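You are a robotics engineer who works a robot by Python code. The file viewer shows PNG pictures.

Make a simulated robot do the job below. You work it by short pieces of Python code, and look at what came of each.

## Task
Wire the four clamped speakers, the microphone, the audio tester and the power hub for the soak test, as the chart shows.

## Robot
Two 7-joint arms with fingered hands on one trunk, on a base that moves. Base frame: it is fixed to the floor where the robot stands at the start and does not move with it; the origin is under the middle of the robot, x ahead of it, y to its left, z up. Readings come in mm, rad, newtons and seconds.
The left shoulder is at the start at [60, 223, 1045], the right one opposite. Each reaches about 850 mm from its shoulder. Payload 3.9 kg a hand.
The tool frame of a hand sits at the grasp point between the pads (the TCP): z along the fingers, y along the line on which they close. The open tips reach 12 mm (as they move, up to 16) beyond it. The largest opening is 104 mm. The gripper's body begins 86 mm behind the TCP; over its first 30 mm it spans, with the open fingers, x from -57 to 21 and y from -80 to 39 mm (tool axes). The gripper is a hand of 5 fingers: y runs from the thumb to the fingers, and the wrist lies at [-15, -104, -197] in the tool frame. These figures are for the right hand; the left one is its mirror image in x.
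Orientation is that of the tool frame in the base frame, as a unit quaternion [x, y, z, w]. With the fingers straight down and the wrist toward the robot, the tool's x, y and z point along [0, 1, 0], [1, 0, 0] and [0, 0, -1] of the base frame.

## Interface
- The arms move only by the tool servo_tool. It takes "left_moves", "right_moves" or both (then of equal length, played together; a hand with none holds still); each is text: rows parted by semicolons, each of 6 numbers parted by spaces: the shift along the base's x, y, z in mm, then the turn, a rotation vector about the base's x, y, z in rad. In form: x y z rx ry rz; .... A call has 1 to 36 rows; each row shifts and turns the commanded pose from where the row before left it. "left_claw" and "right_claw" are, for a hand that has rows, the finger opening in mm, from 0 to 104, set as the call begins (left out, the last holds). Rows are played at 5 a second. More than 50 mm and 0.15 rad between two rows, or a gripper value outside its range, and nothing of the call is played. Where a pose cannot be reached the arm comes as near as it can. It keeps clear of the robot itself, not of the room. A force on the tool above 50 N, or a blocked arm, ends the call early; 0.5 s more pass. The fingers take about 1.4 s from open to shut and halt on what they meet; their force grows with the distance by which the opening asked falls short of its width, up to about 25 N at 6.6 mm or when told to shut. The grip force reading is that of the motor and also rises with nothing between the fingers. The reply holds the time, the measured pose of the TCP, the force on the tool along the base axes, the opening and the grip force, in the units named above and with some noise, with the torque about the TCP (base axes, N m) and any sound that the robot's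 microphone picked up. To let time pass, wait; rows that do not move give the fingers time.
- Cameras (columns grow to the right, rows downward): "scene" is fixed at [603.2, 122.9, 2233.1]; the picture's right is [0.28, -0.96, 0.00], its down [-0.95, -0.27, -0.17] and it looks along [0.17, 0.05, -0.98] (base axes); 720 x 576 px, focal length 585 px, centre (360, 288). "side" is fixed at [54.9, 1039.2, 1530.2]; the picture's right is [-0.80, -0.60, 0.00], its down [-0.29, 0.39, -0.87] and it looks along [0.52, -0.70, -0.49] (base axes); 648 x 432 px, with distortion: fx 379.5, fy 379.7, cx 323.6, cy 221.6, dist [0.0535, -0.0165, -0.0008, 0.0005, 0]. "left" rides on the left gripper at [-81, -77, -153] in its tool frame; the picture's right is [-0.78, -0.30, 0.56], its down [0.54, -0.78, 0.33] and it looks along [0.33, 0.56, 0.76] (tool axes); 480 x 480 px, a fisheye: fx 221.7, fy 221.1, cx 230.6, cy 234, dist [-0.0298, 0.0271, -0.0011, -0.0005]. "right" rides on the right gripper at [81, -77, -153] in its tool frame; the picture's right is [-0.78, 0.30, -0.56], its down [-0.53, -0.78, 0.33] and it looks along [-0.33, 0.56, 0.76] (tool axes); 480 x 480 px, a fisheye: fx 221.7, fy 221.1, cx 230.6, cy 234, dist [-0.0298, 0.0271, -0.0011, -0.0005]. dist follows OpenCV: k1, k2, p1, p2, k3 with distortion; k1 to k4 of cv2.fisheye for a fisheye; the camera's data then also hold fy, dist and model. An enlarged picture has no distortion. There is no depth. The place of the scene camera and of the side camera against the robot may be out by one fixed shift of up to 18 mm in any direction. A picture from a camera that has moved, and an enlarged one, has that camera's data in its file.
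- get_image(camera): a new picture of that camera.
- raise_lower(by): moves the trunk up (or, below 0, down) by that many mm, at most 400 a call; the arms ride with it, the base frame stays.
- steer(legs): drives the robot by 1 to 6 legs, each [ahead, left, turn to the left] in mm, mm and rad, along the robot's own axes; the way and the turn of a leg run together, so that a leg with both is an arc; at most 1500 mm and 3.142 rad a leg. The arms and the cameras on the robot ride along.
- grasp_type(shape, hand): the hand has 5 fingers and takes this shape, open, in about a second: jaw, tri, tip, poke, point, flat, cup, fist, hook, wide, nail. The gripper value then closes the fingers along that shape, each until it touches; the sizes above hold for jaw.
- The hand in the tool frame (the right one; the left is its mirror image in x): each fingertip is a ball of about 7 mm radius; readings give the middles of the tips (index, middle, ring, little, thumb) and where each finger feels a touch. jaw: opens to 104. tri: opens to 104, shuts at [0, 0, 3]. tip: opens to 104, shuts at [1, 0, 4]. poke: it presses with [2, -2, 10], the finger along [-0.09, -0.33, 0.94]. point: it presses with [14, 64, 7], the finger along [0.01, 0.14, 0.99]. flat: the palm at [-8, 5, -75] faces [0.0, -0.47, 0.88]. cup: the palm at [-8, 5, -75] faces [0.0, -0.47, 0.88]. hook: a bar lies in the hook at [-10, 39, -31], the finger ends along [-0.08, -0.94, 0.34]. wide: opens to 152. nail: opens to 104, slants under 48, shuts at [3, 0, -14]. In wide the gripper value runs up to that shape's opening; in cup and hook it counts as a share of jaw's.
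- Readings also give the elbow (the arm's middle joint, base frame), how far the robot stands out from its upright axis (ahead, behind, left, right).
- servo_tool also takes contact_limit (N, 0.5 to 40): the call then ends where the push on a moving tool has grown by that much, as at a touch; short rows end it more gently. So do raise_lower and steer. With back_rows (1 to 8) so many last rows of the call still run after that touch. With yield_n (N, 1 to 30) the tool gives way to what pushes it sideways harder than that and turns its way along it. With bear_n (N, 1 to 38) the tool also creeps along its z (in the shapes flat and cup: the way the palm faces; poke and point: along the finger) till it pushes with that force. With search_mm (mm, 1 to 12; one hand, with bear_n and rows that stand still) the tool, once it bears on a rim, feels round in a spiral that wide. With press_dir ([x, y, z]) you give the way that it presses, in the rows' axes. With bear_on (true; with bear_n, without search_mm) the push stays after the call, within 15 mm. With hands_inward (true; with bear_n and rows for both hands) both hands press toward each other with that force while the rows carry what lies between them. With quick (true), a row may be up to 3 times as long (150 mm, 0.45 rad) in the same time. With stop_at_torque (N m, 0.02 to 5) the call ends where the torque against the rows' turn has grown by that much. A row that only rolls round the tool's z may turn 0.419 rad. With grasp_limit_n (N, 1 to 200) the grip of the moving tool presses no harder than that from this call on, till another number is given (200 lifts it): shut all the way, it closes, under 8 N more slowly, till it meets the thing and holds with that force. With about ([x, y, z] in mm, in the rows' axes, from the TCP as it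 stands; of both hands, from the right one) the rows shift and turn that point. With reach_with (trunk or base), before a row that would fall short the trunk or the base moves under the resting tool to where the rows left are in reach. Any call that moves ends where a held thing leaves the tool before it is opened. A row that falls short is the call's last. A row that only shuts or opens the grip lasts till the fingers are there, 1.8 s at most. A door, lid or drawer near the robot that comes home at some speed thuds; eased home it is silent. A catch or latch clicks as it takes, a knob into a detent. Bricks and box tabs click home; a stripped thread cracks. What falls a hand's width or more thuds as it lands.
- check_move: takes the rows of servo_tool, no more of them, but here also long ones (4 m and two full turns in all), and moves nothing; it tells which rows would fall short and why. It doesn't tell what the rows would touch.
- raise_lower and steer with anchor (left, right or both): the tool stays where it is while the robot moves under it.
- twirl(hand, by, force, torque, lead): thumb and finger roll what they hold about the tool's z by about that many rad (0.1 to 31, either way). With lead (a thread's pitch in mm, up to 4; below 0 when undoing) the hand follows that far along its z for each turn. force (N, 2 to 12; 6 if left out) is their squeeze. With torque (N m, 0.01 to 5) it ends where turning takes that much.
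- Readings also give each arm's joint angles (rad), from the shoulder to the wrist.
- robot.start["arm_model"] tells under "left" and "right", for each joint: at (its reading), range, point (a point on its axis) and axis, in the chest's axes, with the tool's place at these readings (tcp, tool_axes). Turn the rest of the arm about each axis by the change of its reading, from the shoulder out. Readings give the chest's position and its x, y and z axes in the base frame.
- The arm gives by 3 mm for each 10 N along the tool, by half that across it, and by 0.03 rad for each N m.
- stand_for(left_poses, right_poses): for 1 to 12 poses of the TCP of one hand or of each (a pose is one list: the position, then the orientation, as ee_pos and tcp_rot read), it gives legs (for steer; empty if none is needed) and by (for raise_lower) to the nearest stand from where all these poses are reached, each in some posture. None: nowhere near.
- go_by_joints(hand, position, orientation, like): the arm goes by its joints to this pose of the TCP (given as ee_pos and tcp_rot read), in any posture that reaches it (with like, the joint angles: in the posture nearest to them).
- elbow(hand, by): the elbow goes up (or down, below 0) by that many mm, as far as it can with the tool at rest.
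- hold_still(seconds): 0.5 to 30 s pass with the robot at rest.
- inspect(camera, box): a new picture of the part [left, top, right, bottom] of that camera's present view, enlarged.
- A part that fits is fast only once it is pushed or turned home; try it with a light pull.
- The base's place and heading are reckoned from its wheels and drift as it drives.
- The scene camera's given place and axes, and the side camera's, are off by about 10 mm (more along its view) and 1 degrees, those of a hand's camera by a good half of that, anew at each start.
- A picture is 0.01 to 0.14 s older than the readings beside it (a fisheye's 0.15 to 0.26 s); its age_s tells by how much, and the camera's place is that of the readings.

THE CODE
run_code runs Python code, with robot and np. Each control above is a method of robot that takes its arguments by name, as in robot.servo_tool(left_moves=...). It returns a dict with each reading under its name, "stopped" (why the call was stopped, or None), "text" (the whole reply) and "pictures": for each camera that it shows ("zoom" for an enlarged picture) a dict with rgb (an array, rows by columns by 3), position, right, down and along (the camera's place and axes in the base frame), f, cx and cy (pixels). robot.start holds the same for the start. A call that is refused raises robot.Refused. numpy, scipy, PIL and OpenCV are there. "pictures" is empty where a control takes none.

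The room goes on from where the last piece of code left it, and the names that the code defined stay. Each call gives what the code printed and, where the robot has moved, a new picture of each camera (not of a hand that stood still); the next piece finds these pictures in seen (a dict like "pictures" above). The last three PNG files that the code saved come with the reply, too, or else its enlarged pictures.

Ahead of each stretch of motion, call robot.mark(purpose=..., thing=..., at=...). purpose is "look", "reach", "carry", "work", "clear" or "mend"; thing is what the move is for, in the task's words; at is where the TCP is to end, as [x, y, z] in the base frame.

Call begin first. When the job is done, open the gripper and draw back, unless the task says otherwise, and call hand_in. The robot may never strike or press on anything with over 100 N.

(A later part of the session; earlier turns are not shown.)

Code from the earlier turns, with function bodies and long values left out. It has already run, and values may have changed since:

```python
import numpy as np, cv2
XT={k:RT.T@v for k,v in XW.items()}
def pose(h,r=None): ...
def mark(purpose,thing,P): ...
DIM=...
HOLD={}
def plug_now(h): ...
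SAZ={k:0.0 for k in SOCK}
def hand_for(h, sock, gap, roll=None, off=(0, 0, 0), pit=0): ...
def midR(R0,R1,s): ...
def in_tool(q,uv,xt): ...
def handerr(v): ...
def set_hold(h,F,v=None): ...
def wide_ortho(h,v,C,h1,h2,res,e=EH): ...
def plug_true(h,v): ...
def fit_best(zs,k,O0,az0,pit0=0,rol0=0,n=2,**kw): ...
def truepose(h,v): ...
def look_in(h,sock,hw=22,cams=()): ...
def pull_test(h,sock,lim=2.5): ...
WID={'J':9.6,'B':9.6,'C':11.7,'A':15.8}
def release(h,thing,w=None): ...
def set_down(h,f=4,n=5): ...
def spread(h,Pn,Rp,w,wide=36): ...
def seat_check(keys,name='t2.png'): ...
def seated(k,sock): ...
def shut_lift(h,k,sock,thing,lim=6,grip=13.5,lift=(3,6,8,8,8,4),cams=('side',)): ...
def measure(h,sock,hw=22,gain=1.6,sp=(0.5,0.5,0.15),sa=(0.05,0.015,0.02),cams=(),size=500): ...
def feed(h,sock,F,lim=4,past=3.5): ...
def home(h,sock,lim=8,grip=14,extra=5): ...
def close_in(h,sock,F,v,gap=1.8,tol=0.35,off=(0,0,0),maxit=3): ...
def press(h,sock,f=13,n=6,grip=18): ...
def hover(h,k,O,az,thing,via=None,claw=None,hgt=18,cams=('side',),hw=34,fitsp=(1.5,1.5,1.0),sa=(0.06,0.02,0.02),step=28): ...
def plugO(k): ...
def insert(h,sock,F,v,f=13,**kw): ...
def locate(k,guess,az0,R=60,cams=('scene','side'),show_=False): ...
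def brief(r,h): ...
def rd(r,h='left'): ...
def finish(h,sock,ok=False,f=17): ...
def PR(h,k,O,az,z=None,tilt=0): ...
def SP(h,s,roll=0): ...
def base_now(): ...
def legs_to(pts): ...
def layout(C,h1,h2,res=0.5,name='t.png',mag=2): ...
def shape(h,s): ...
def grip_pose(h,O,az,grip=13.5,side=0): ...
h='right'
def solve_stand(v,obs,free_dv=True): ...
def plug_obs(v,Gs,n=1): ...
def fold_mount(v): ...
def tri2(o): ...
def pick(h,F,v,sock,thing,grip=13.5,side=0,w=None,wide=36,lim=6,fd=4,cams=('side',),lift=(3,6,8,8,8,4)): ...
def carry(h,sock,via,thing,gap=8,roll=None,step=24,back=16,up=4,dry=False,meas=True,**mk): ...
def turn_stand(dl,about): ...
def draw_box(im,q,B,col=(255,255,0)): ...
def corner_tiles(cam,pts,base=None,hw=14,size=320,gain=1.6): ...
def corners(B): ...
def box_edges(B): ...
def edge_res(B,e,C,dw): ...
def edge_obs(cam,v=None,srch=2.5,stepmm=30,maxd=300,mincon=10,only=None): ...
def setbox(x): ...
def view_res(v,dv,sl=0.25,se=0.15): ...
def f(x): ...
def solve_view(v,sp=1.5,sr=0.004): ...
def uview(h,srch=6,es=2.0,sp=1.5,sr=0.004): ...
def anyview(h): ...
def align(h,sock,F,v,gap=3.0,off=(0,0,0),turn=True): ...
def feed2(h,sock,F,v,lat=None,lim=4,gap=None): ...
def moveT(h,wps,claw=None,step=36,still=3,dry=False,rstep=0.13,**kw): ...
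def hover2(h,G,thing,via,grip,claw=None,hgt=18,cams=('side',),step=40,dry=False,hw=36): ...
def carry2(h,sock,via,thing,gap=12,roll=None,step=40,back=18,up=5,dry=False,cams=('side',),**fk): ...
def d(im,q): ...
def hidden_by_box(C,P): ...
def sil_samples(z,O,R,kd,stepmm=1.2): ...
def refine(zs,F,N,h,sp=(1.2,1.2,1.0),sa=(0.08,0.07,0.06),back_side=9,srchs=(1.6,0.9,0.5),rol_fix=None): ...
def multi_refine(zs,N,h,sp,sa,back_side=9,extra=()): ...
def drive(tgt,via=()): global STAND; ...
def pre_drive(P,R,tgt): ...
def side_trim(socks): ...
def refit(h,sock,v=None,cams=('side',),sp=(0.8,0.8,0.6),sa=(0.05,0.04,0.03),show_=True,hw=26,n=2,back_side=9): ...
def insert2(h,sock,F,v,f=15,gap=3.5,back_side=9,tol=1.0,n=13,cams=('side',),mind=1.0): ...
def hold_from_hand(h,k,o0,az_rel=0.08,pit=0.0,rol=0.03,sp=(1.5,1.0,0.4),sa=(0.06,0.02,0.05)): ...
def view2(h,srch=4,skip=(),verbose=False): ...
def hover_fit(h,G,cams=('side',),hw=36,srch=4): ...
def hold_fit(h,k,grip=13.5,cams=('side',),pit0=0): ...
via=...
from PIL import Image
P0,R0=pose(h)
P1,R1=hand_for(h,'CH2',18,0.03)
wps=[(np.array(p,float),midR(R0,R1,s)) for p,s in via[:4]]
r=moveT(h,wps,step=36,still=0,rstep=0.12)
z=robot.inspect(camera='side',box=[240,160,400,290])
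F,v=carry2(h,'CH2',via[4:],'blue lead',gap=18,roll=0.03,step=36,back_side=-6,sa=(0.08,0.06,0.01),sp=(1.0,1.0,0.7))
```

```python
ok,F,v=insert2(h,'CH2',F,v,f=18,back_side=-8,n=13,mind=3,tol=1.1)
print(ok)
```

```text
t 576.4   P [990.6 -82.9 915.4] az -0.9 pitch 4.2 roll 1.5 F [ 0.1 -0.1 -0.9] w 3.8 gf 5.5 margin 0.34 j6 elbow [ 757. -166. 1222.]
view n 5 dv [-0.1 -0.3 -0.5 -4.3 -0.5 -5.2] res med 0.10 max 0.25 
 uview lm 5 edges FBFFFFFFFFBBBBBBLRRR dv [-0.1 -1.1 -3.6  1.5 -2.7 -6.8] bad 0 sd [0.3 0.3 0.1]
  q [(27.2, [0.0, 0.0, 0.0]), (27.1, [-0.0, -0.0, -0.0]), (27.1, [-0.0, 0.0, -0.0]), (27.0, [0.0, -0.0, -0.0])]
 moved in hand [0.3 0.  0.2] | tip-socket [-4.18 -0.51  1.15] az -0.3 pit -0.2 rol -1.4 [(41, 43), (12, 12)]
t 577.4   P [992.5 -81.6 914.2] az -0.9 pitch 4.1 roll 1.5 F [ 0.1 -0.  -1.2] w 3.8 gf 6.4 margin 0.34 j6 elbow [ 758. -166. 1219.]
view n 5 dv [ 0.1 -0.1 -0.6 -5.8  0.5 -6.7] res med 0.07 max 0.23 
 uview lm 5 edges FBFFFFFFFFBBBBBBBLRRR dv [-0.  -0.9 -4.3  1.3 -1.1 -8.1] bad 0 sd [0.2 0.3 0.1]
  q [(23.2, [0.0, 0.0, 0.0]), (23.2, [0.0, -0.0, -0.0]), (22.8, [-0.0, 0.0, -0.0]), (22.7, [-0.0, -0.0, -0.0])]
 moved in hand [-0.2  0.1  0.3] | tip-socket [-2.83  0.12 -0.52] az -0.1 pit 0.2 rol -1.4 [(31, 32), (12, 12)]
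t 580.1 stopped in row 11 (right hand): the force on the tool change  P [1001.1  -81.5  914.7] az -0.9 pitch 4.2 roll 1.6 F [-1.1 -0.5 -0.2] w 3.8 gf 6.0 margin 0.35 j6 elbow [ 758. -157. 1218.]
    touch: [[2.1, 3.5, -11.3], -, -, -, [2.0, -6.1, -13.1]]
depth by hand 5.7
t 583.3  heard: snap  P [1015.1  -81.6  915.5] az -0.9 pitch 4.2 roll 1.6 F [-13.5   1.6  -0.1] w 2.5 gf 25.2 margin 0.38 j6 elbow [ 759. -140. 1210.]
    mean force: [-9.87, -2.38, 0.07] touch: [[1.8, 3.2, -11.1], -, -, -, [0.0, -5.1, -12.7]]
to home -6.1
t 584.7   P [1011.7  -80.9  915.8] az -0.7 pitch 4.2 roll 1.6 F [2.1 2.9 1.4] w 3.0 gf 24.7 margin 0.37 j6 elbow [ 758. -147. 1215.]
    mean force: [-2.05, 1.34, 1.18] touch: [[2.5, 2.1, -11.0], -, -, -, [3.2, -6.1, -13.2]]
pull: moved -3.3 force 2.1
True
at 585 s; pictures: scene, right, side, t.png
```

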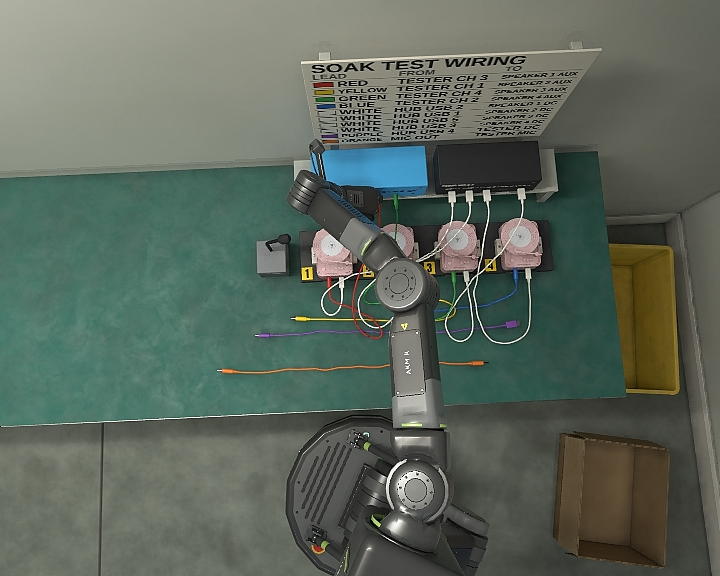

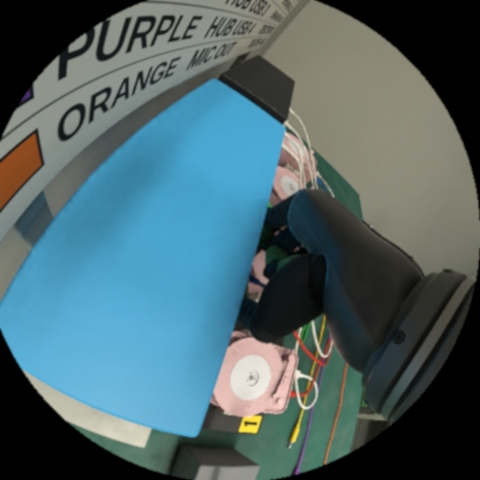

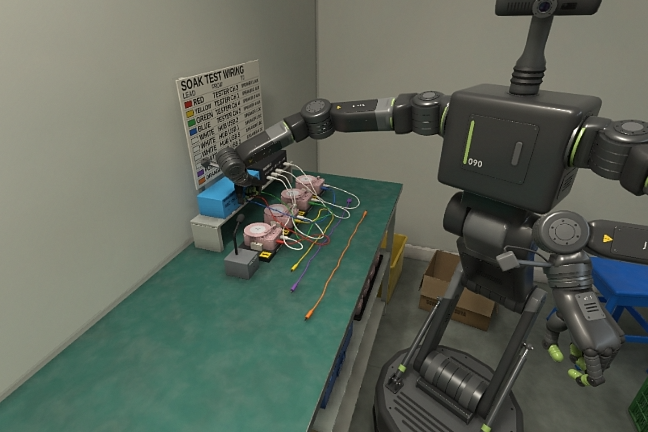

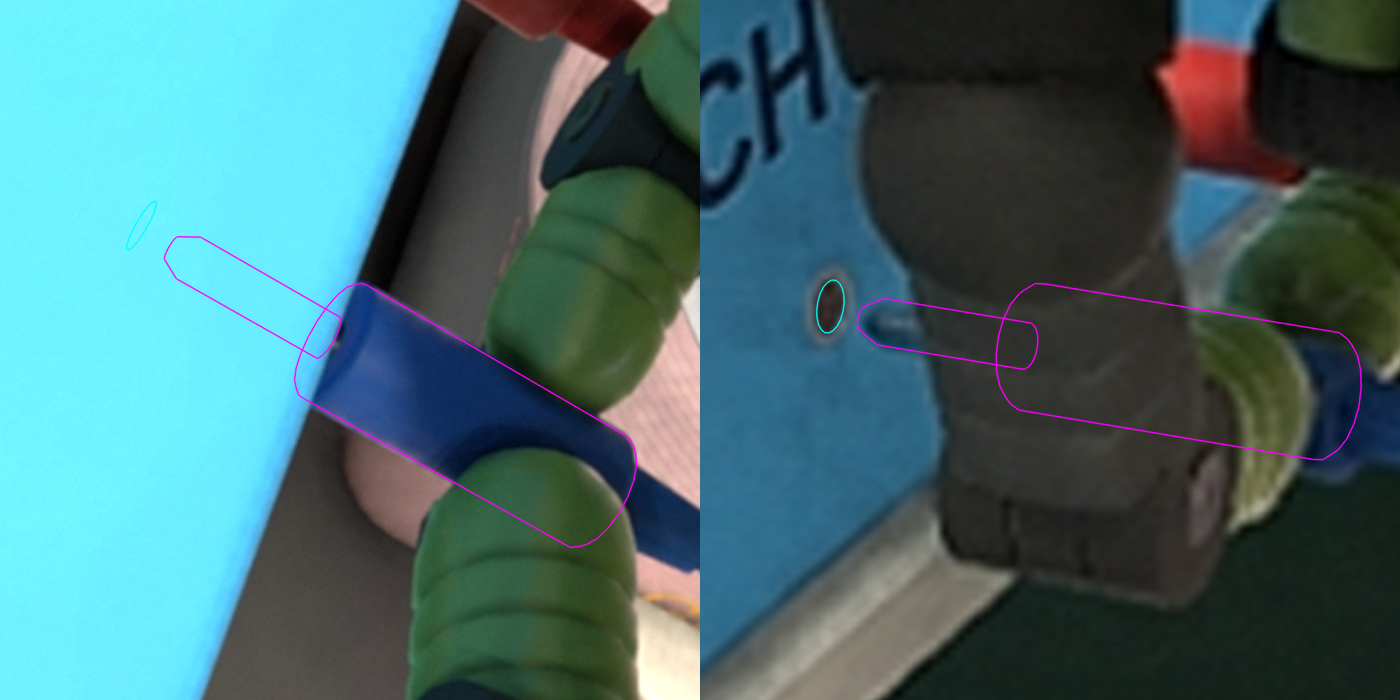

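```python
G=locate('yeL',(770,94),np.radians(83))
print(G)
```

```text
 plug O [769.   94.4 806.2] tip [770.4  107.89 806.  ] az 84.2 pit -0.9 rol 0.0 score 76
{'O': array([769.017,  94.361, 806.206]), 'R': array([[ 0.102, -0.995,  0.002],
       [ 0.995,  0.102,  0.015],
       [-0.015, -0.   ,  1.   ]]), 'az': np.float64(1.4690244265723997), 'pit': np.float64(-0.015476588189629315), 'rol': np.float64(0.0), 'tip': array([770.398, 107.889, 805.996]), 'score': np.float64(75.83342458796183), 'k': 'yeL', 'D': {'body': (4.8,), 'L': 25.5, 'metal': (1.75,), 'ml': 13.6, 'ch': 1.5}}
at 585 s; pictures: 3214_zoom.png, 3215_zoom.png
```

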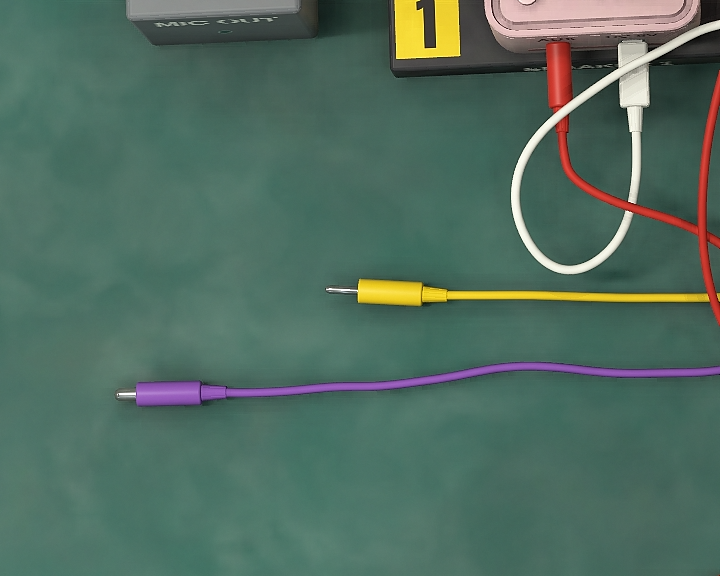

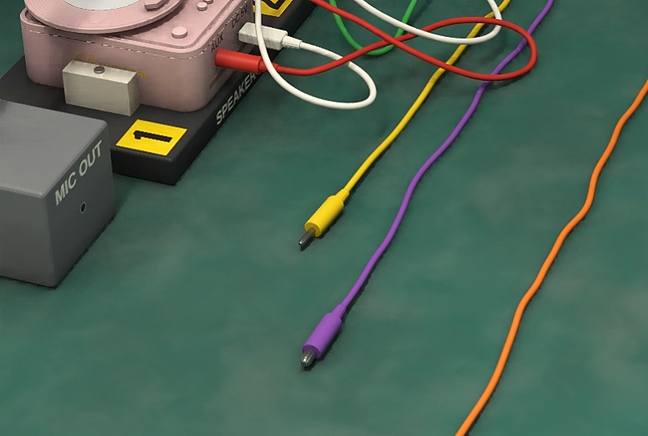

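```python
P0,R0=pose(h)
via=[(P0+[-1,0,22],0.0),(P0+[-45,5,55],0.05),((860,-5,975),0.55),((785,65,905),1.0)]
hover2(h,G,'yellow lead',via,19.5,dry=True)
r=release(h,'blue lead',w=14.5);rd(r,h)
F,v=hover2(h,G,'yellow lead',via,19.5,step=40)
```

```text
18 rows every row is in reach
t 585.5   P [1010.5  -81.9  915.5] az -0.9 pitch 4.2 roll 1.7 F [-0.9  0.2  0.5] w 8.6 gf 0.0 margin 0.36 j6 elbow [ 758. -147. 1215.]
    touch: [[1.7, 32.5, -12.5], -, -, -, [3.4, -6.9, -11.6]]
18 rows every row is in reach
t 590.8   P [767.2  71.3 809.5] az 84.3 pitch 0.2 roll -0.1 F [ 0.2  0.3 -0.1] w 15.2 gf 0.1 margin 0.27 j5 elbow [ 756. -157. 1192.]
view n 8 dv [-0.1 -1.8 -1.3  5.5 -1.1 -7.5] res med 0.12 max 0.33 
 plug O [768.9  94.4 806.6] tip [770.31 107.94 806.32] az 84.1 pit -1.2 rol 0.0 score 71
 expected [769.   94.4 806.2] weak False handerr [1.6 1.7 1.8]
at 591 s; pictures: scene, right, side, t.png
```

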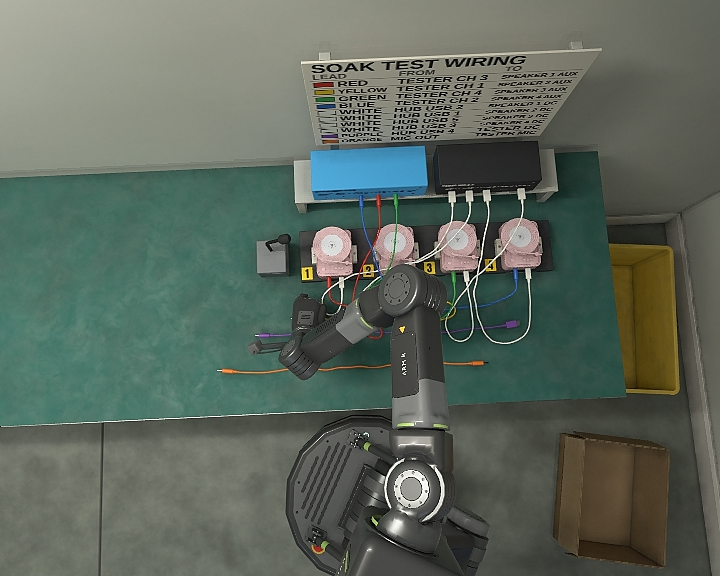

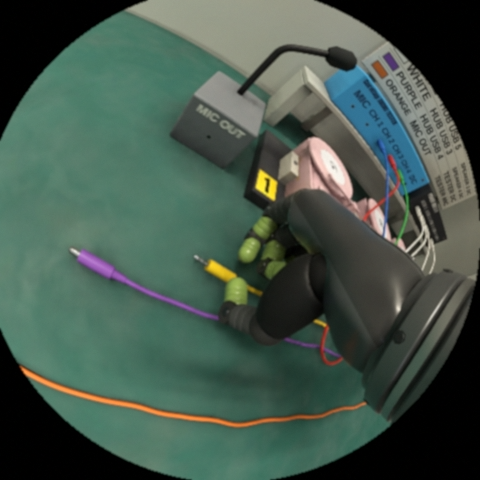

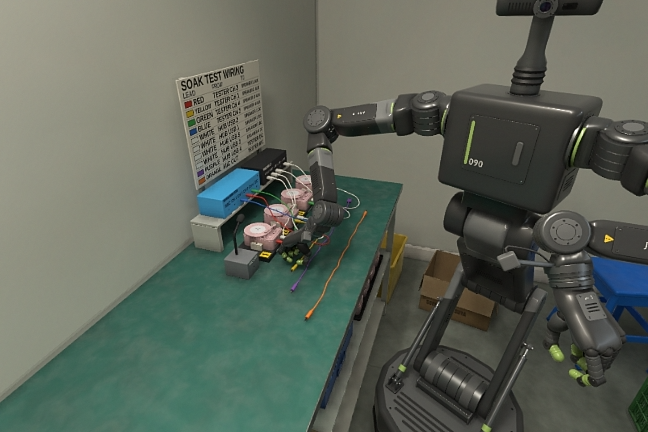

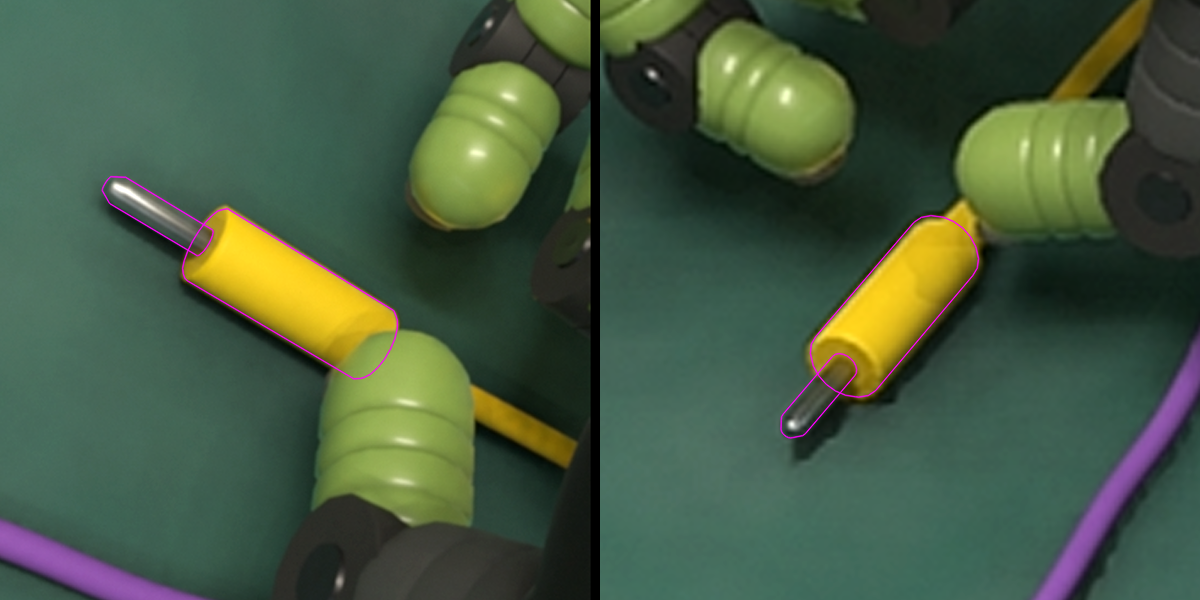

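```python
out=pick(h,F,v,'CH1','yellow lead',grip=19.5,w=15.2,lim=6)
print(out is not None, HOLD[h])
```

```text
t 592.2   P [765.8  70.7 796.2] az 84.1 pitch -0.3 roll -0.2 F [-0.1 -0.1 -1.1] w 15.2 gf 0.0 margin 0.26 j5 elbow [ 751. -148. 1184.]
t 593.6   P [766.4  71.1 792.4] az 84.3 pitch -0.0 roll 0.2 F [-0.1 -0.3  4.7] w 15.1 gf 0.1 margin 0.25 j5 elbow [ 754. -148. 1185.]
    mean force: [0.17, -0.06, 1.56] touch: [[5.7, 16.7, -7.4], -, -, -, [2.9, -14.9, -6.8]]
t 595.3   P [766.3  71.1 792.2] az 84.3 pitch -0.2 roll -0.0 F [-0.2 -0.7  3.3] w 6.2 gf 5.5 margin 0.25 j5 elbow [ 754. -147. 1183.]
    mean force: [0.93, -0.26, 3.35] touch: [[4.3, 7.3, -10.1], -, -, -, [4.0, -6.3, -14.6]]
t 597.2   P [766.4  72.1 827.5] az 84.3 pitch -0.2 roll -0.0 F [-0.  -0.7  0.2] w 5.9 gf 5.9 margin 0.29 j5 elbow [ 756. -166. 1197.]
    mean force: [0.05, -0.39, -0.18] touch: [[2.8, 4.0, -13.2], -, -, -, [3.2, -6.4, -14.6]]
view n 8 dv [ 0.7 -2.2 -1.6  3.7  0.9 -9. ] res med 0.15 max 0.41 
 plug O [768.8  94.9 839.8] tip [769.78 108.47 839.3 ] az 85.7 pit -2.2 rol 0.0 score 60
 hold [ 22.7  -2.6 -11.2] [ 1.1 -2.2  0. ]
True {'o': array([ 22.749,  -2.591, -11.169]), 'R': array([[ 0.999, -0.02 ,  0.029],
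       [-0.02 , -1.   , -0.002],
       [ 0.03 ,  0.001, -1.   ]]), 'k': 'yeL', 'D': {'body': (4.8,), 'L': 25.5, 'metal': (1.75,), 'ml': 13.6, 'ch': 1.5}}
at 597 s; pictures: scene, right, side, t.png
```

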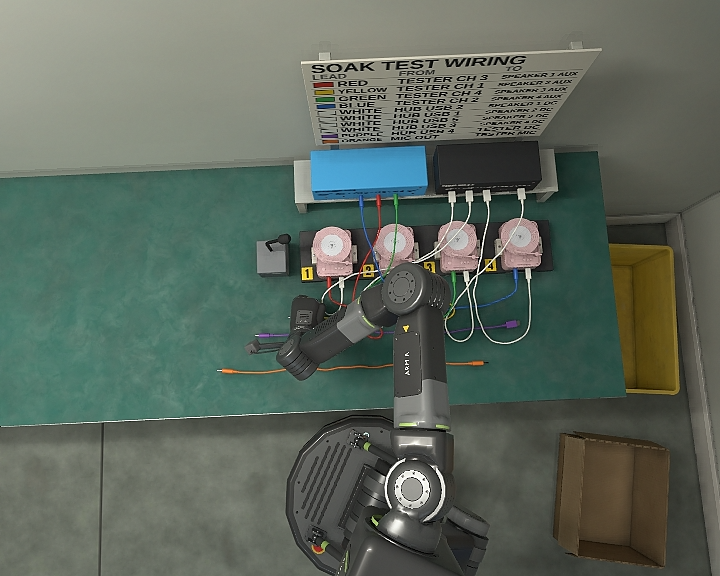

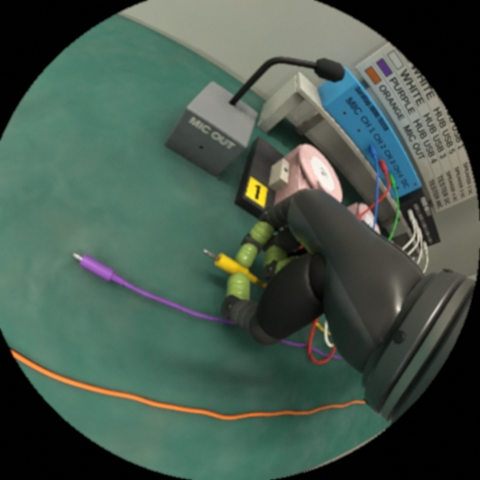

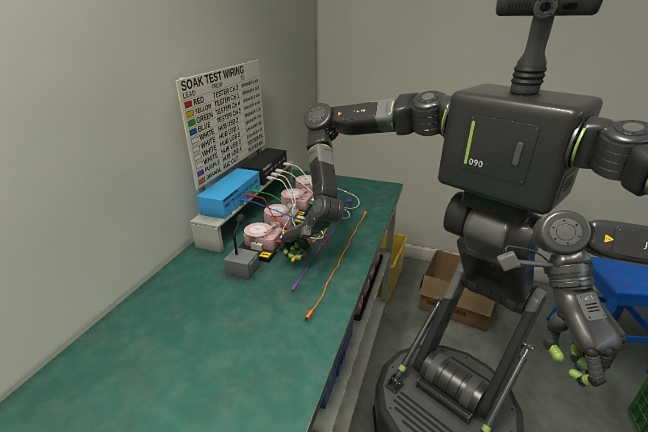

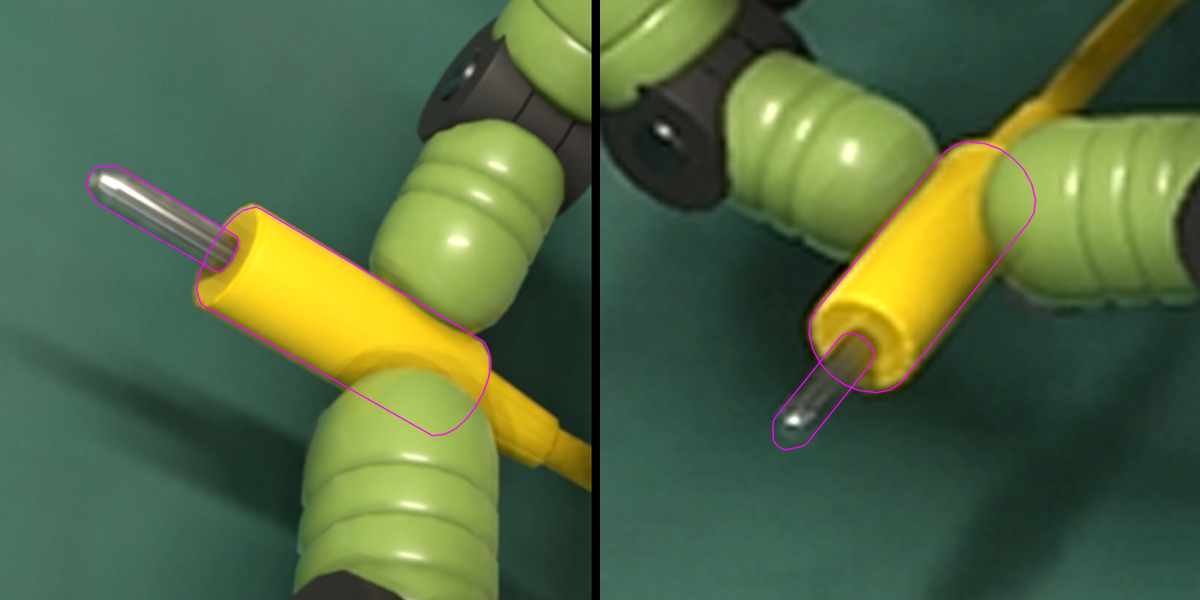

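```python
via=[((772,150,860),0.05),((790,135,930),0.3),((825,30,975),0.75),((885,-30,965),1.0)]
F,v=carry2(h,'CH1',via,'yellow lead',gap=18,roll=0.03,step=36,back_side=-6,sa=(0.08,0.06,0.01),sp=(1.0,1.0,0.7))
```

```text
20 rows every row is in reach
t 602.7   P [976.3 -40.7 915. ] az -0.9 pitch 1.7 roll 1.9 F [0.1 0.7 0.9] w 5.8 gf 5.8 margin 0.26 j6 elbow [ 756. -137. 1214.]
    mean force: [-0.05, 0.11, -0.01] touch: [[3.9, 2.6, -12.7], -, -, -, [2.9, -5.8, -12.6]]
view n 6 dv [ 0.2 -0.4 -2.8  3.8 -1.2 -9.7] res med 0.14 max 0.22 
 uview lm 6 edges FFFFFFFFBBBBBBBRRR dv [ 0.4 -0.9 -2.8  2.4 -1.4 -9.4] bad 0 sd [0.2 0.4 0.1]
 handerr [1.3 0.4 2.8]
  q [(26.3, [0.0, 0.0, 0.0]), (26.1, [-0.0, -0.0, -0.0]), (26.1, [0.0, -0.0, -0.0]), (26.0, [0.0, -0.0, -0.0])]
 moved in hand [ 0.7 -0.1  1.3] | tip-socket [-15.98  -0.62   1.88] az -0.7 pit 1.6 rol -1.7 [(58, 68), (10, 10)]
at 603 s; pictures: scene, right, side, t.png
```

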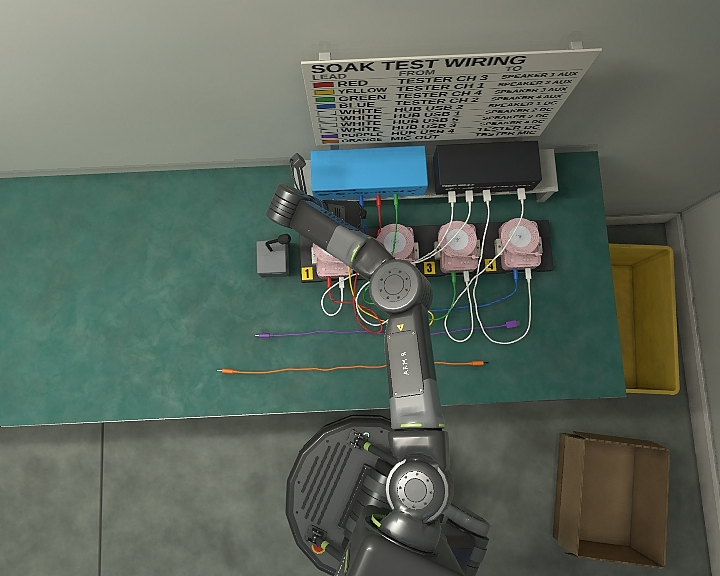

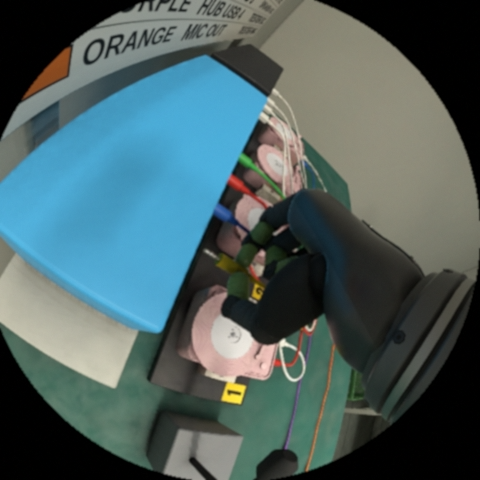

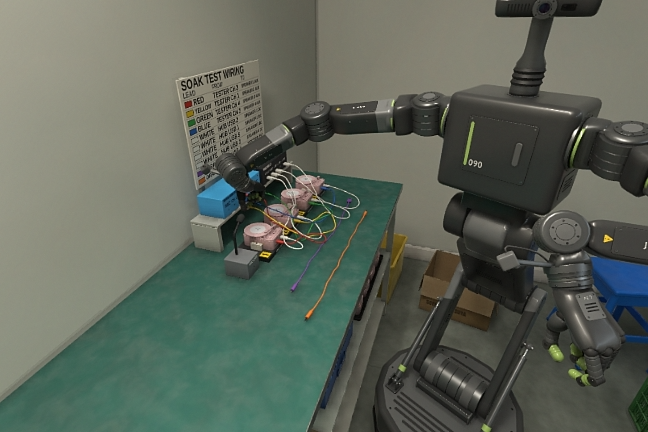

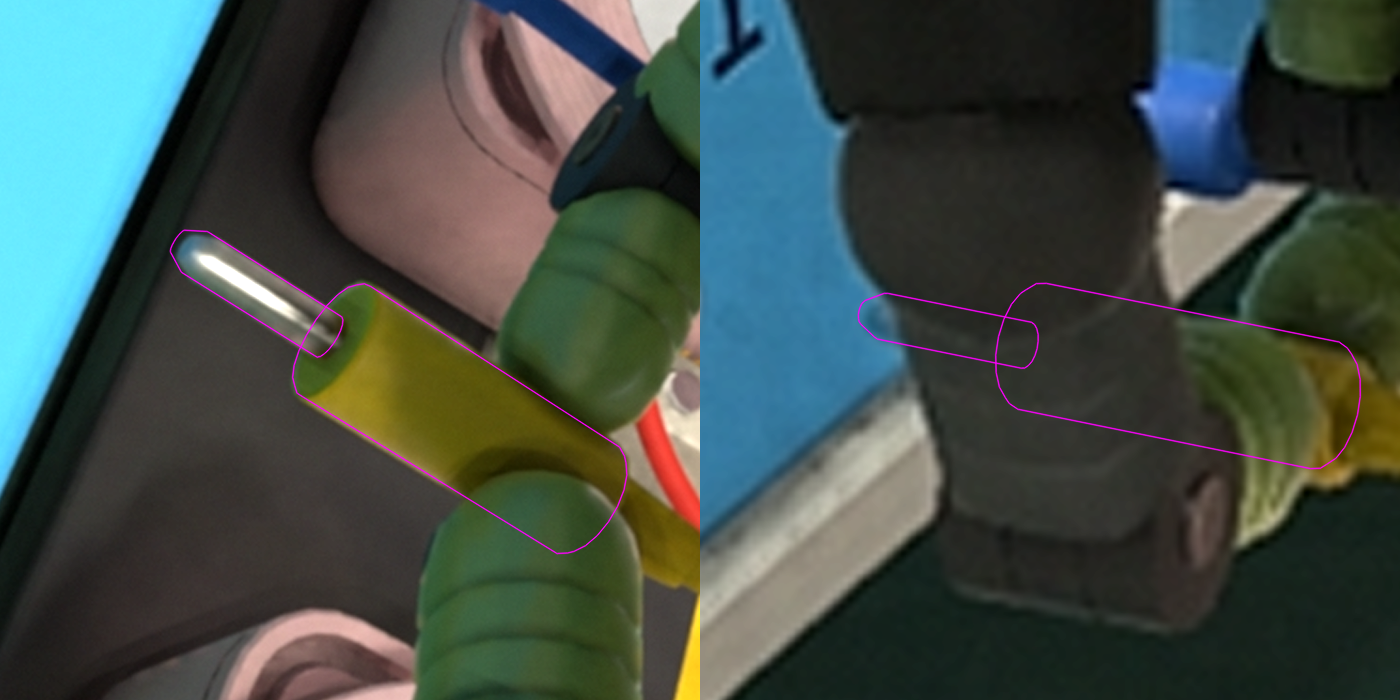

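```python
ok,F,v=insert2(h,'CH1',F,v,f=18,back_side=-8,n=13,mind=3,tol=1.1)
print(ok)
```

```text
t 604.2   P [989.4 -39.9 913.8] az -0.5 pitch 0.4 roll 1.8 F [-0.5 -0.7 -0.8] w 5.8 gf 6.2 margin 0.27 j6 elbow [ 755. -119. 1205.]
view n 6 dv [ 0.   0.3 -3.7  0.2 -2.6 -6.2] res med 0.10 max 0.25 
 uview lm 6 edges FFFFFFFFBBBBBBBBRRR dv [-0.3  0.8 -3.6  1.3 -1.9 -6.9] bad 0 sd [0.2 0.3 0.1]
  q [(16.4, [0.0, 0.0, 0.0]), (16.3, [0.0, -0.0, -0.0]), (16.2, [-0.0, -0.0, -0.0]), (16.2, [0.0, -0.0, -0.0])]
 moved in hand [-0.  -0.1  0.1] | tip-socket [-4.6   0.51  0.76] az -0.7 pit 0.3 rol -2.1 [(23, 29), (10, 10)]
t 607.6 stopped in row 15 (right hand): the force on the tool change  P [1002.1  -40.6  913.8] az -0.5 pitch 0.4 roll 1.8 F [-0.3  1.5  0.1] w 5.6 gf 6.3 margin 0.30 j6 elbow [ 754. -101. 1203.]
    touch: [[1.4, 3.3, -10.7], -, -, -, [2.7, -6.0, -12.4]]
depth by hand 8.1
t 610.4  heard: snap  P [1013.   -40.2  914.2] az -0.7 pitch 0.1 roll 2.0 F [-16.9  -2.    2.1] w 3.5 gf 25.0 margin 0.33 j6 elbow [ 747.  -69. 1192.]
    mean force: [-9.53, -3.81, 0.75] touch: [[2.2, 4.0, -11.2], -, -, -, [-1.9, -5.4, -11.7]]
to home -5.4
t 611.6   P [1009.   -41.4  915.3] az -0.3 pitch -0.0 roll 1.7 F [3.7 1.6 0.8] w 3.8 gf 25.1 margin 0.31 j6 elbow [ 752.  -93. 1197.]
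    mean force: [-2.34, -0.1, 1.92] touch: [[2.5, 3.1, -11.2], -, -, -, [3.0, -4.4, -13.1]]
pull: moved -4.0 force 3.7
True
at 612 s; pictures: scene, right, side, t.png
```

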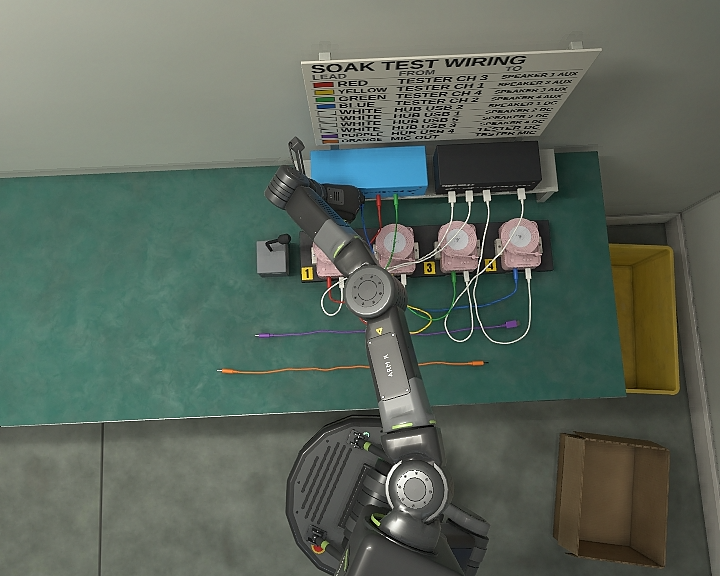

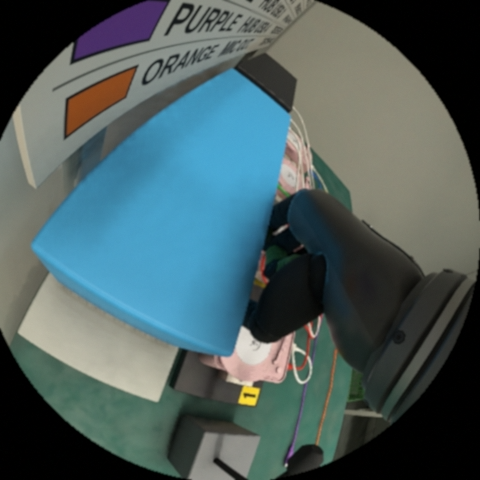

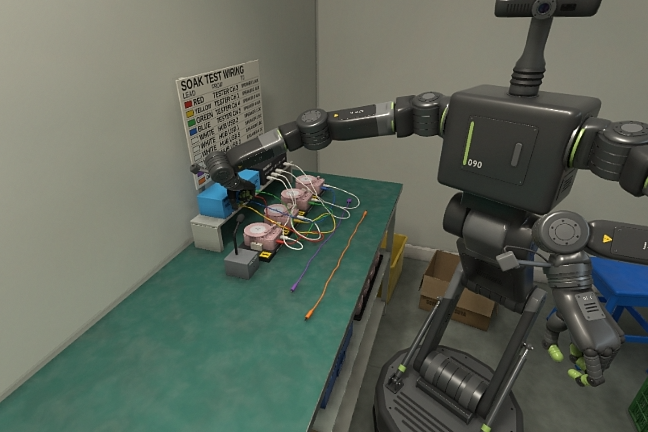

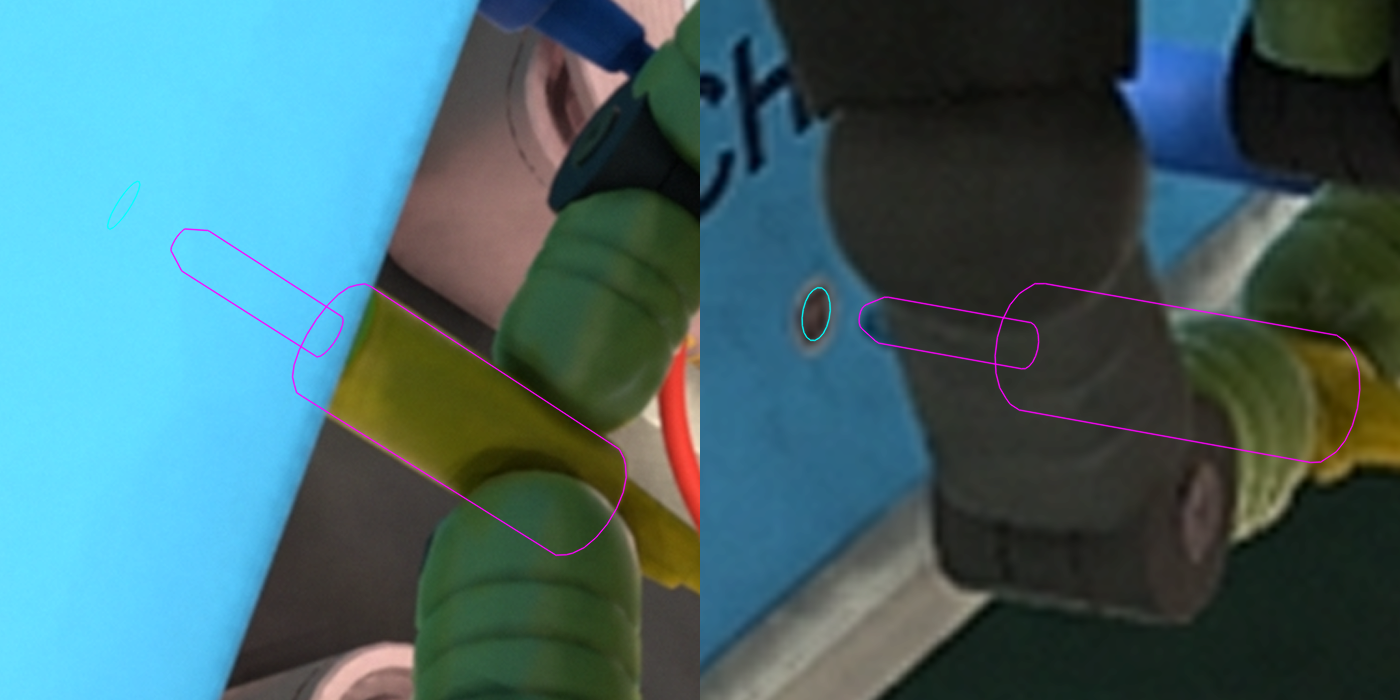

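```python
layout((760,-130,805),450,190,0.65,name='t.png',mag=2)
z=robot.inspect(camera='side',box=[255,170,385,280])
Image.fromarray(z['pictures']['zoom']['rgb']).resize((1296,864)).save('z.png')
G=locate('puL',(731,185),np.radians(89),show_=True)
```

```text
plug O [731.3 184.7 806. ] tip [731.56 193.72 805.78] az 88.4 pit -1.2 rol 0.0 score 84
at 612 s; pictures: t.png, z.png, t3.png
```

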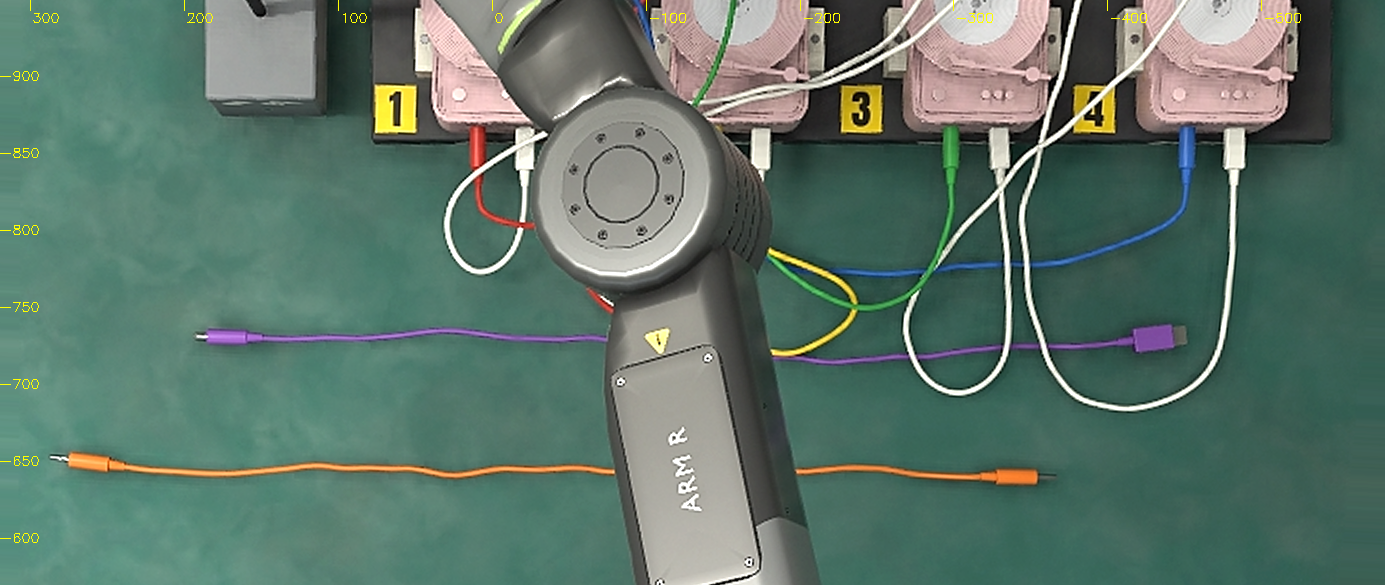

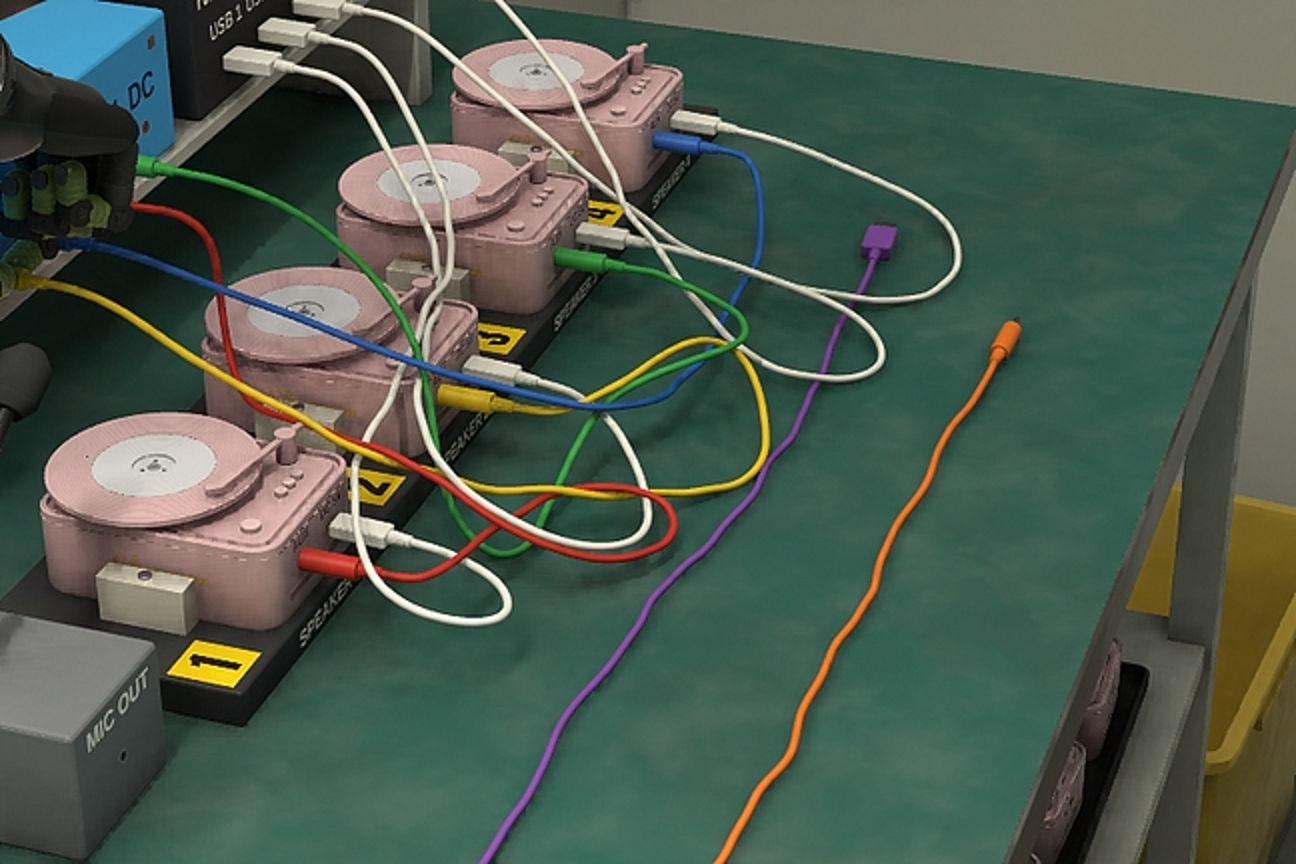

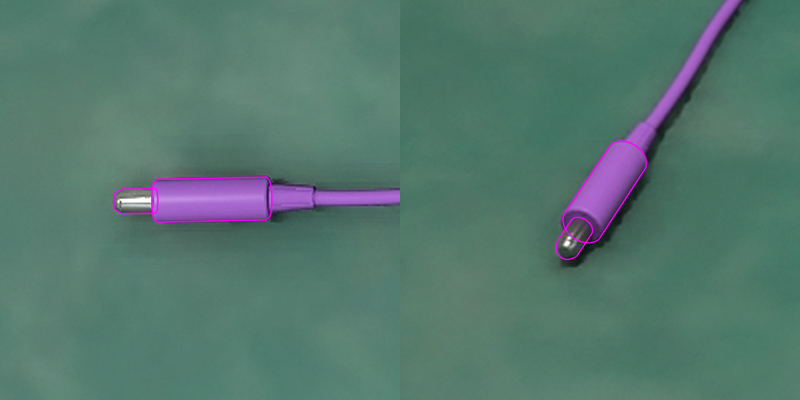

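```python
P0,R0=pose(h)
via=[(P0+[-1,0,22],0.0),(P0+[-45,3,58],0.05),((850,5,985),0.5),((750,135,915),1.0)]
hover2(h,G,'purple lead',via,19.5,dry=True)
print(DIM['B'] if 'DIM' in globals() else G['D'], WID, XT['TDC'], SAZ['TDC'], SAZ['MO'], XT['MO'])
```

```text
19 rows every row is in reach
{'body': (4.8,), 'L': 25.5, 'metal': (2.75,), 'ml': 9.0, 'ch': 1.5} {'J': 9.6, 'B': 9.6, 'C': 11.7, 'A': 15.8} [1031.992 -196.885  928.089] 0.0 0.0 [874.331 142.854 829.286]
at 612 s; pictures: scene, side
```

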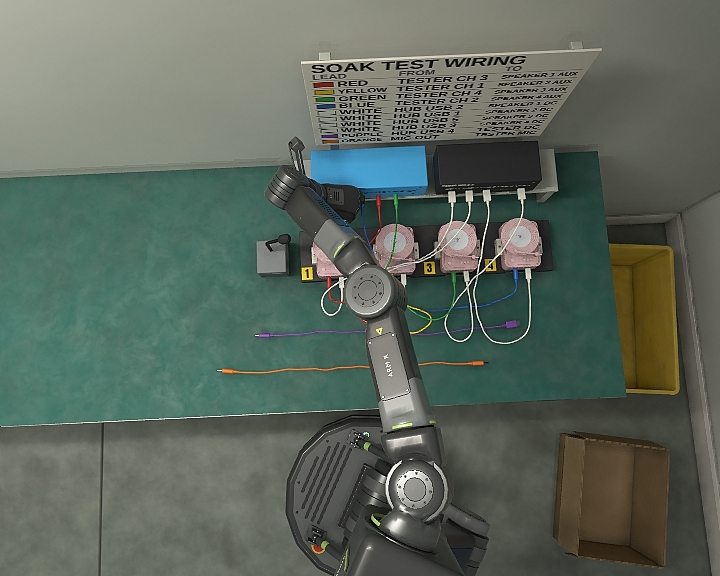

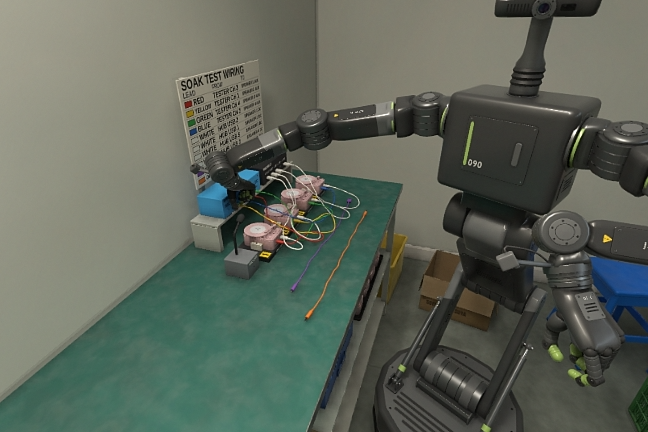

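```python
r=release(h,'yellow lead',w=13.5);rd(r,h)
F,v=hover2(h,G,'purple lead',via,19.5,step=40)
```

```text
t 612.5   P [1007.7  -40.   914.8] az -0.5 pitch -0.0 roll 1.8 F [ 0.1  0.7 -0.3] w 10.2 gf 0.0 margin 0.31 j6 elbow [ 753.  -91. 1200.]
    touch: [[2.8, 35.4, -13.9], -, -, -, -]
19 rows every row is in reach
t 617.8   P [732.2 162.4 810.3] az 88.7 pitch 0.1 roll -0.1 F [-0.9  0.2 -0.5] w 13.8 gf 0.1 margin 0.35 j5 elbow [ 745.  -84. 1169.]
no landmarks
no landmarks
view: no landmarks
 plug O [729.5 184.  806. ] tip [729.76 192.97 805.79] az 88.1 pit -1.2 rol 0.0 score 39
 expected [731.3 184.7 806. ] weak True handerr [-0.7  0.3  1.2]
at 618 s; pictures: scene, right, side, t.png
```

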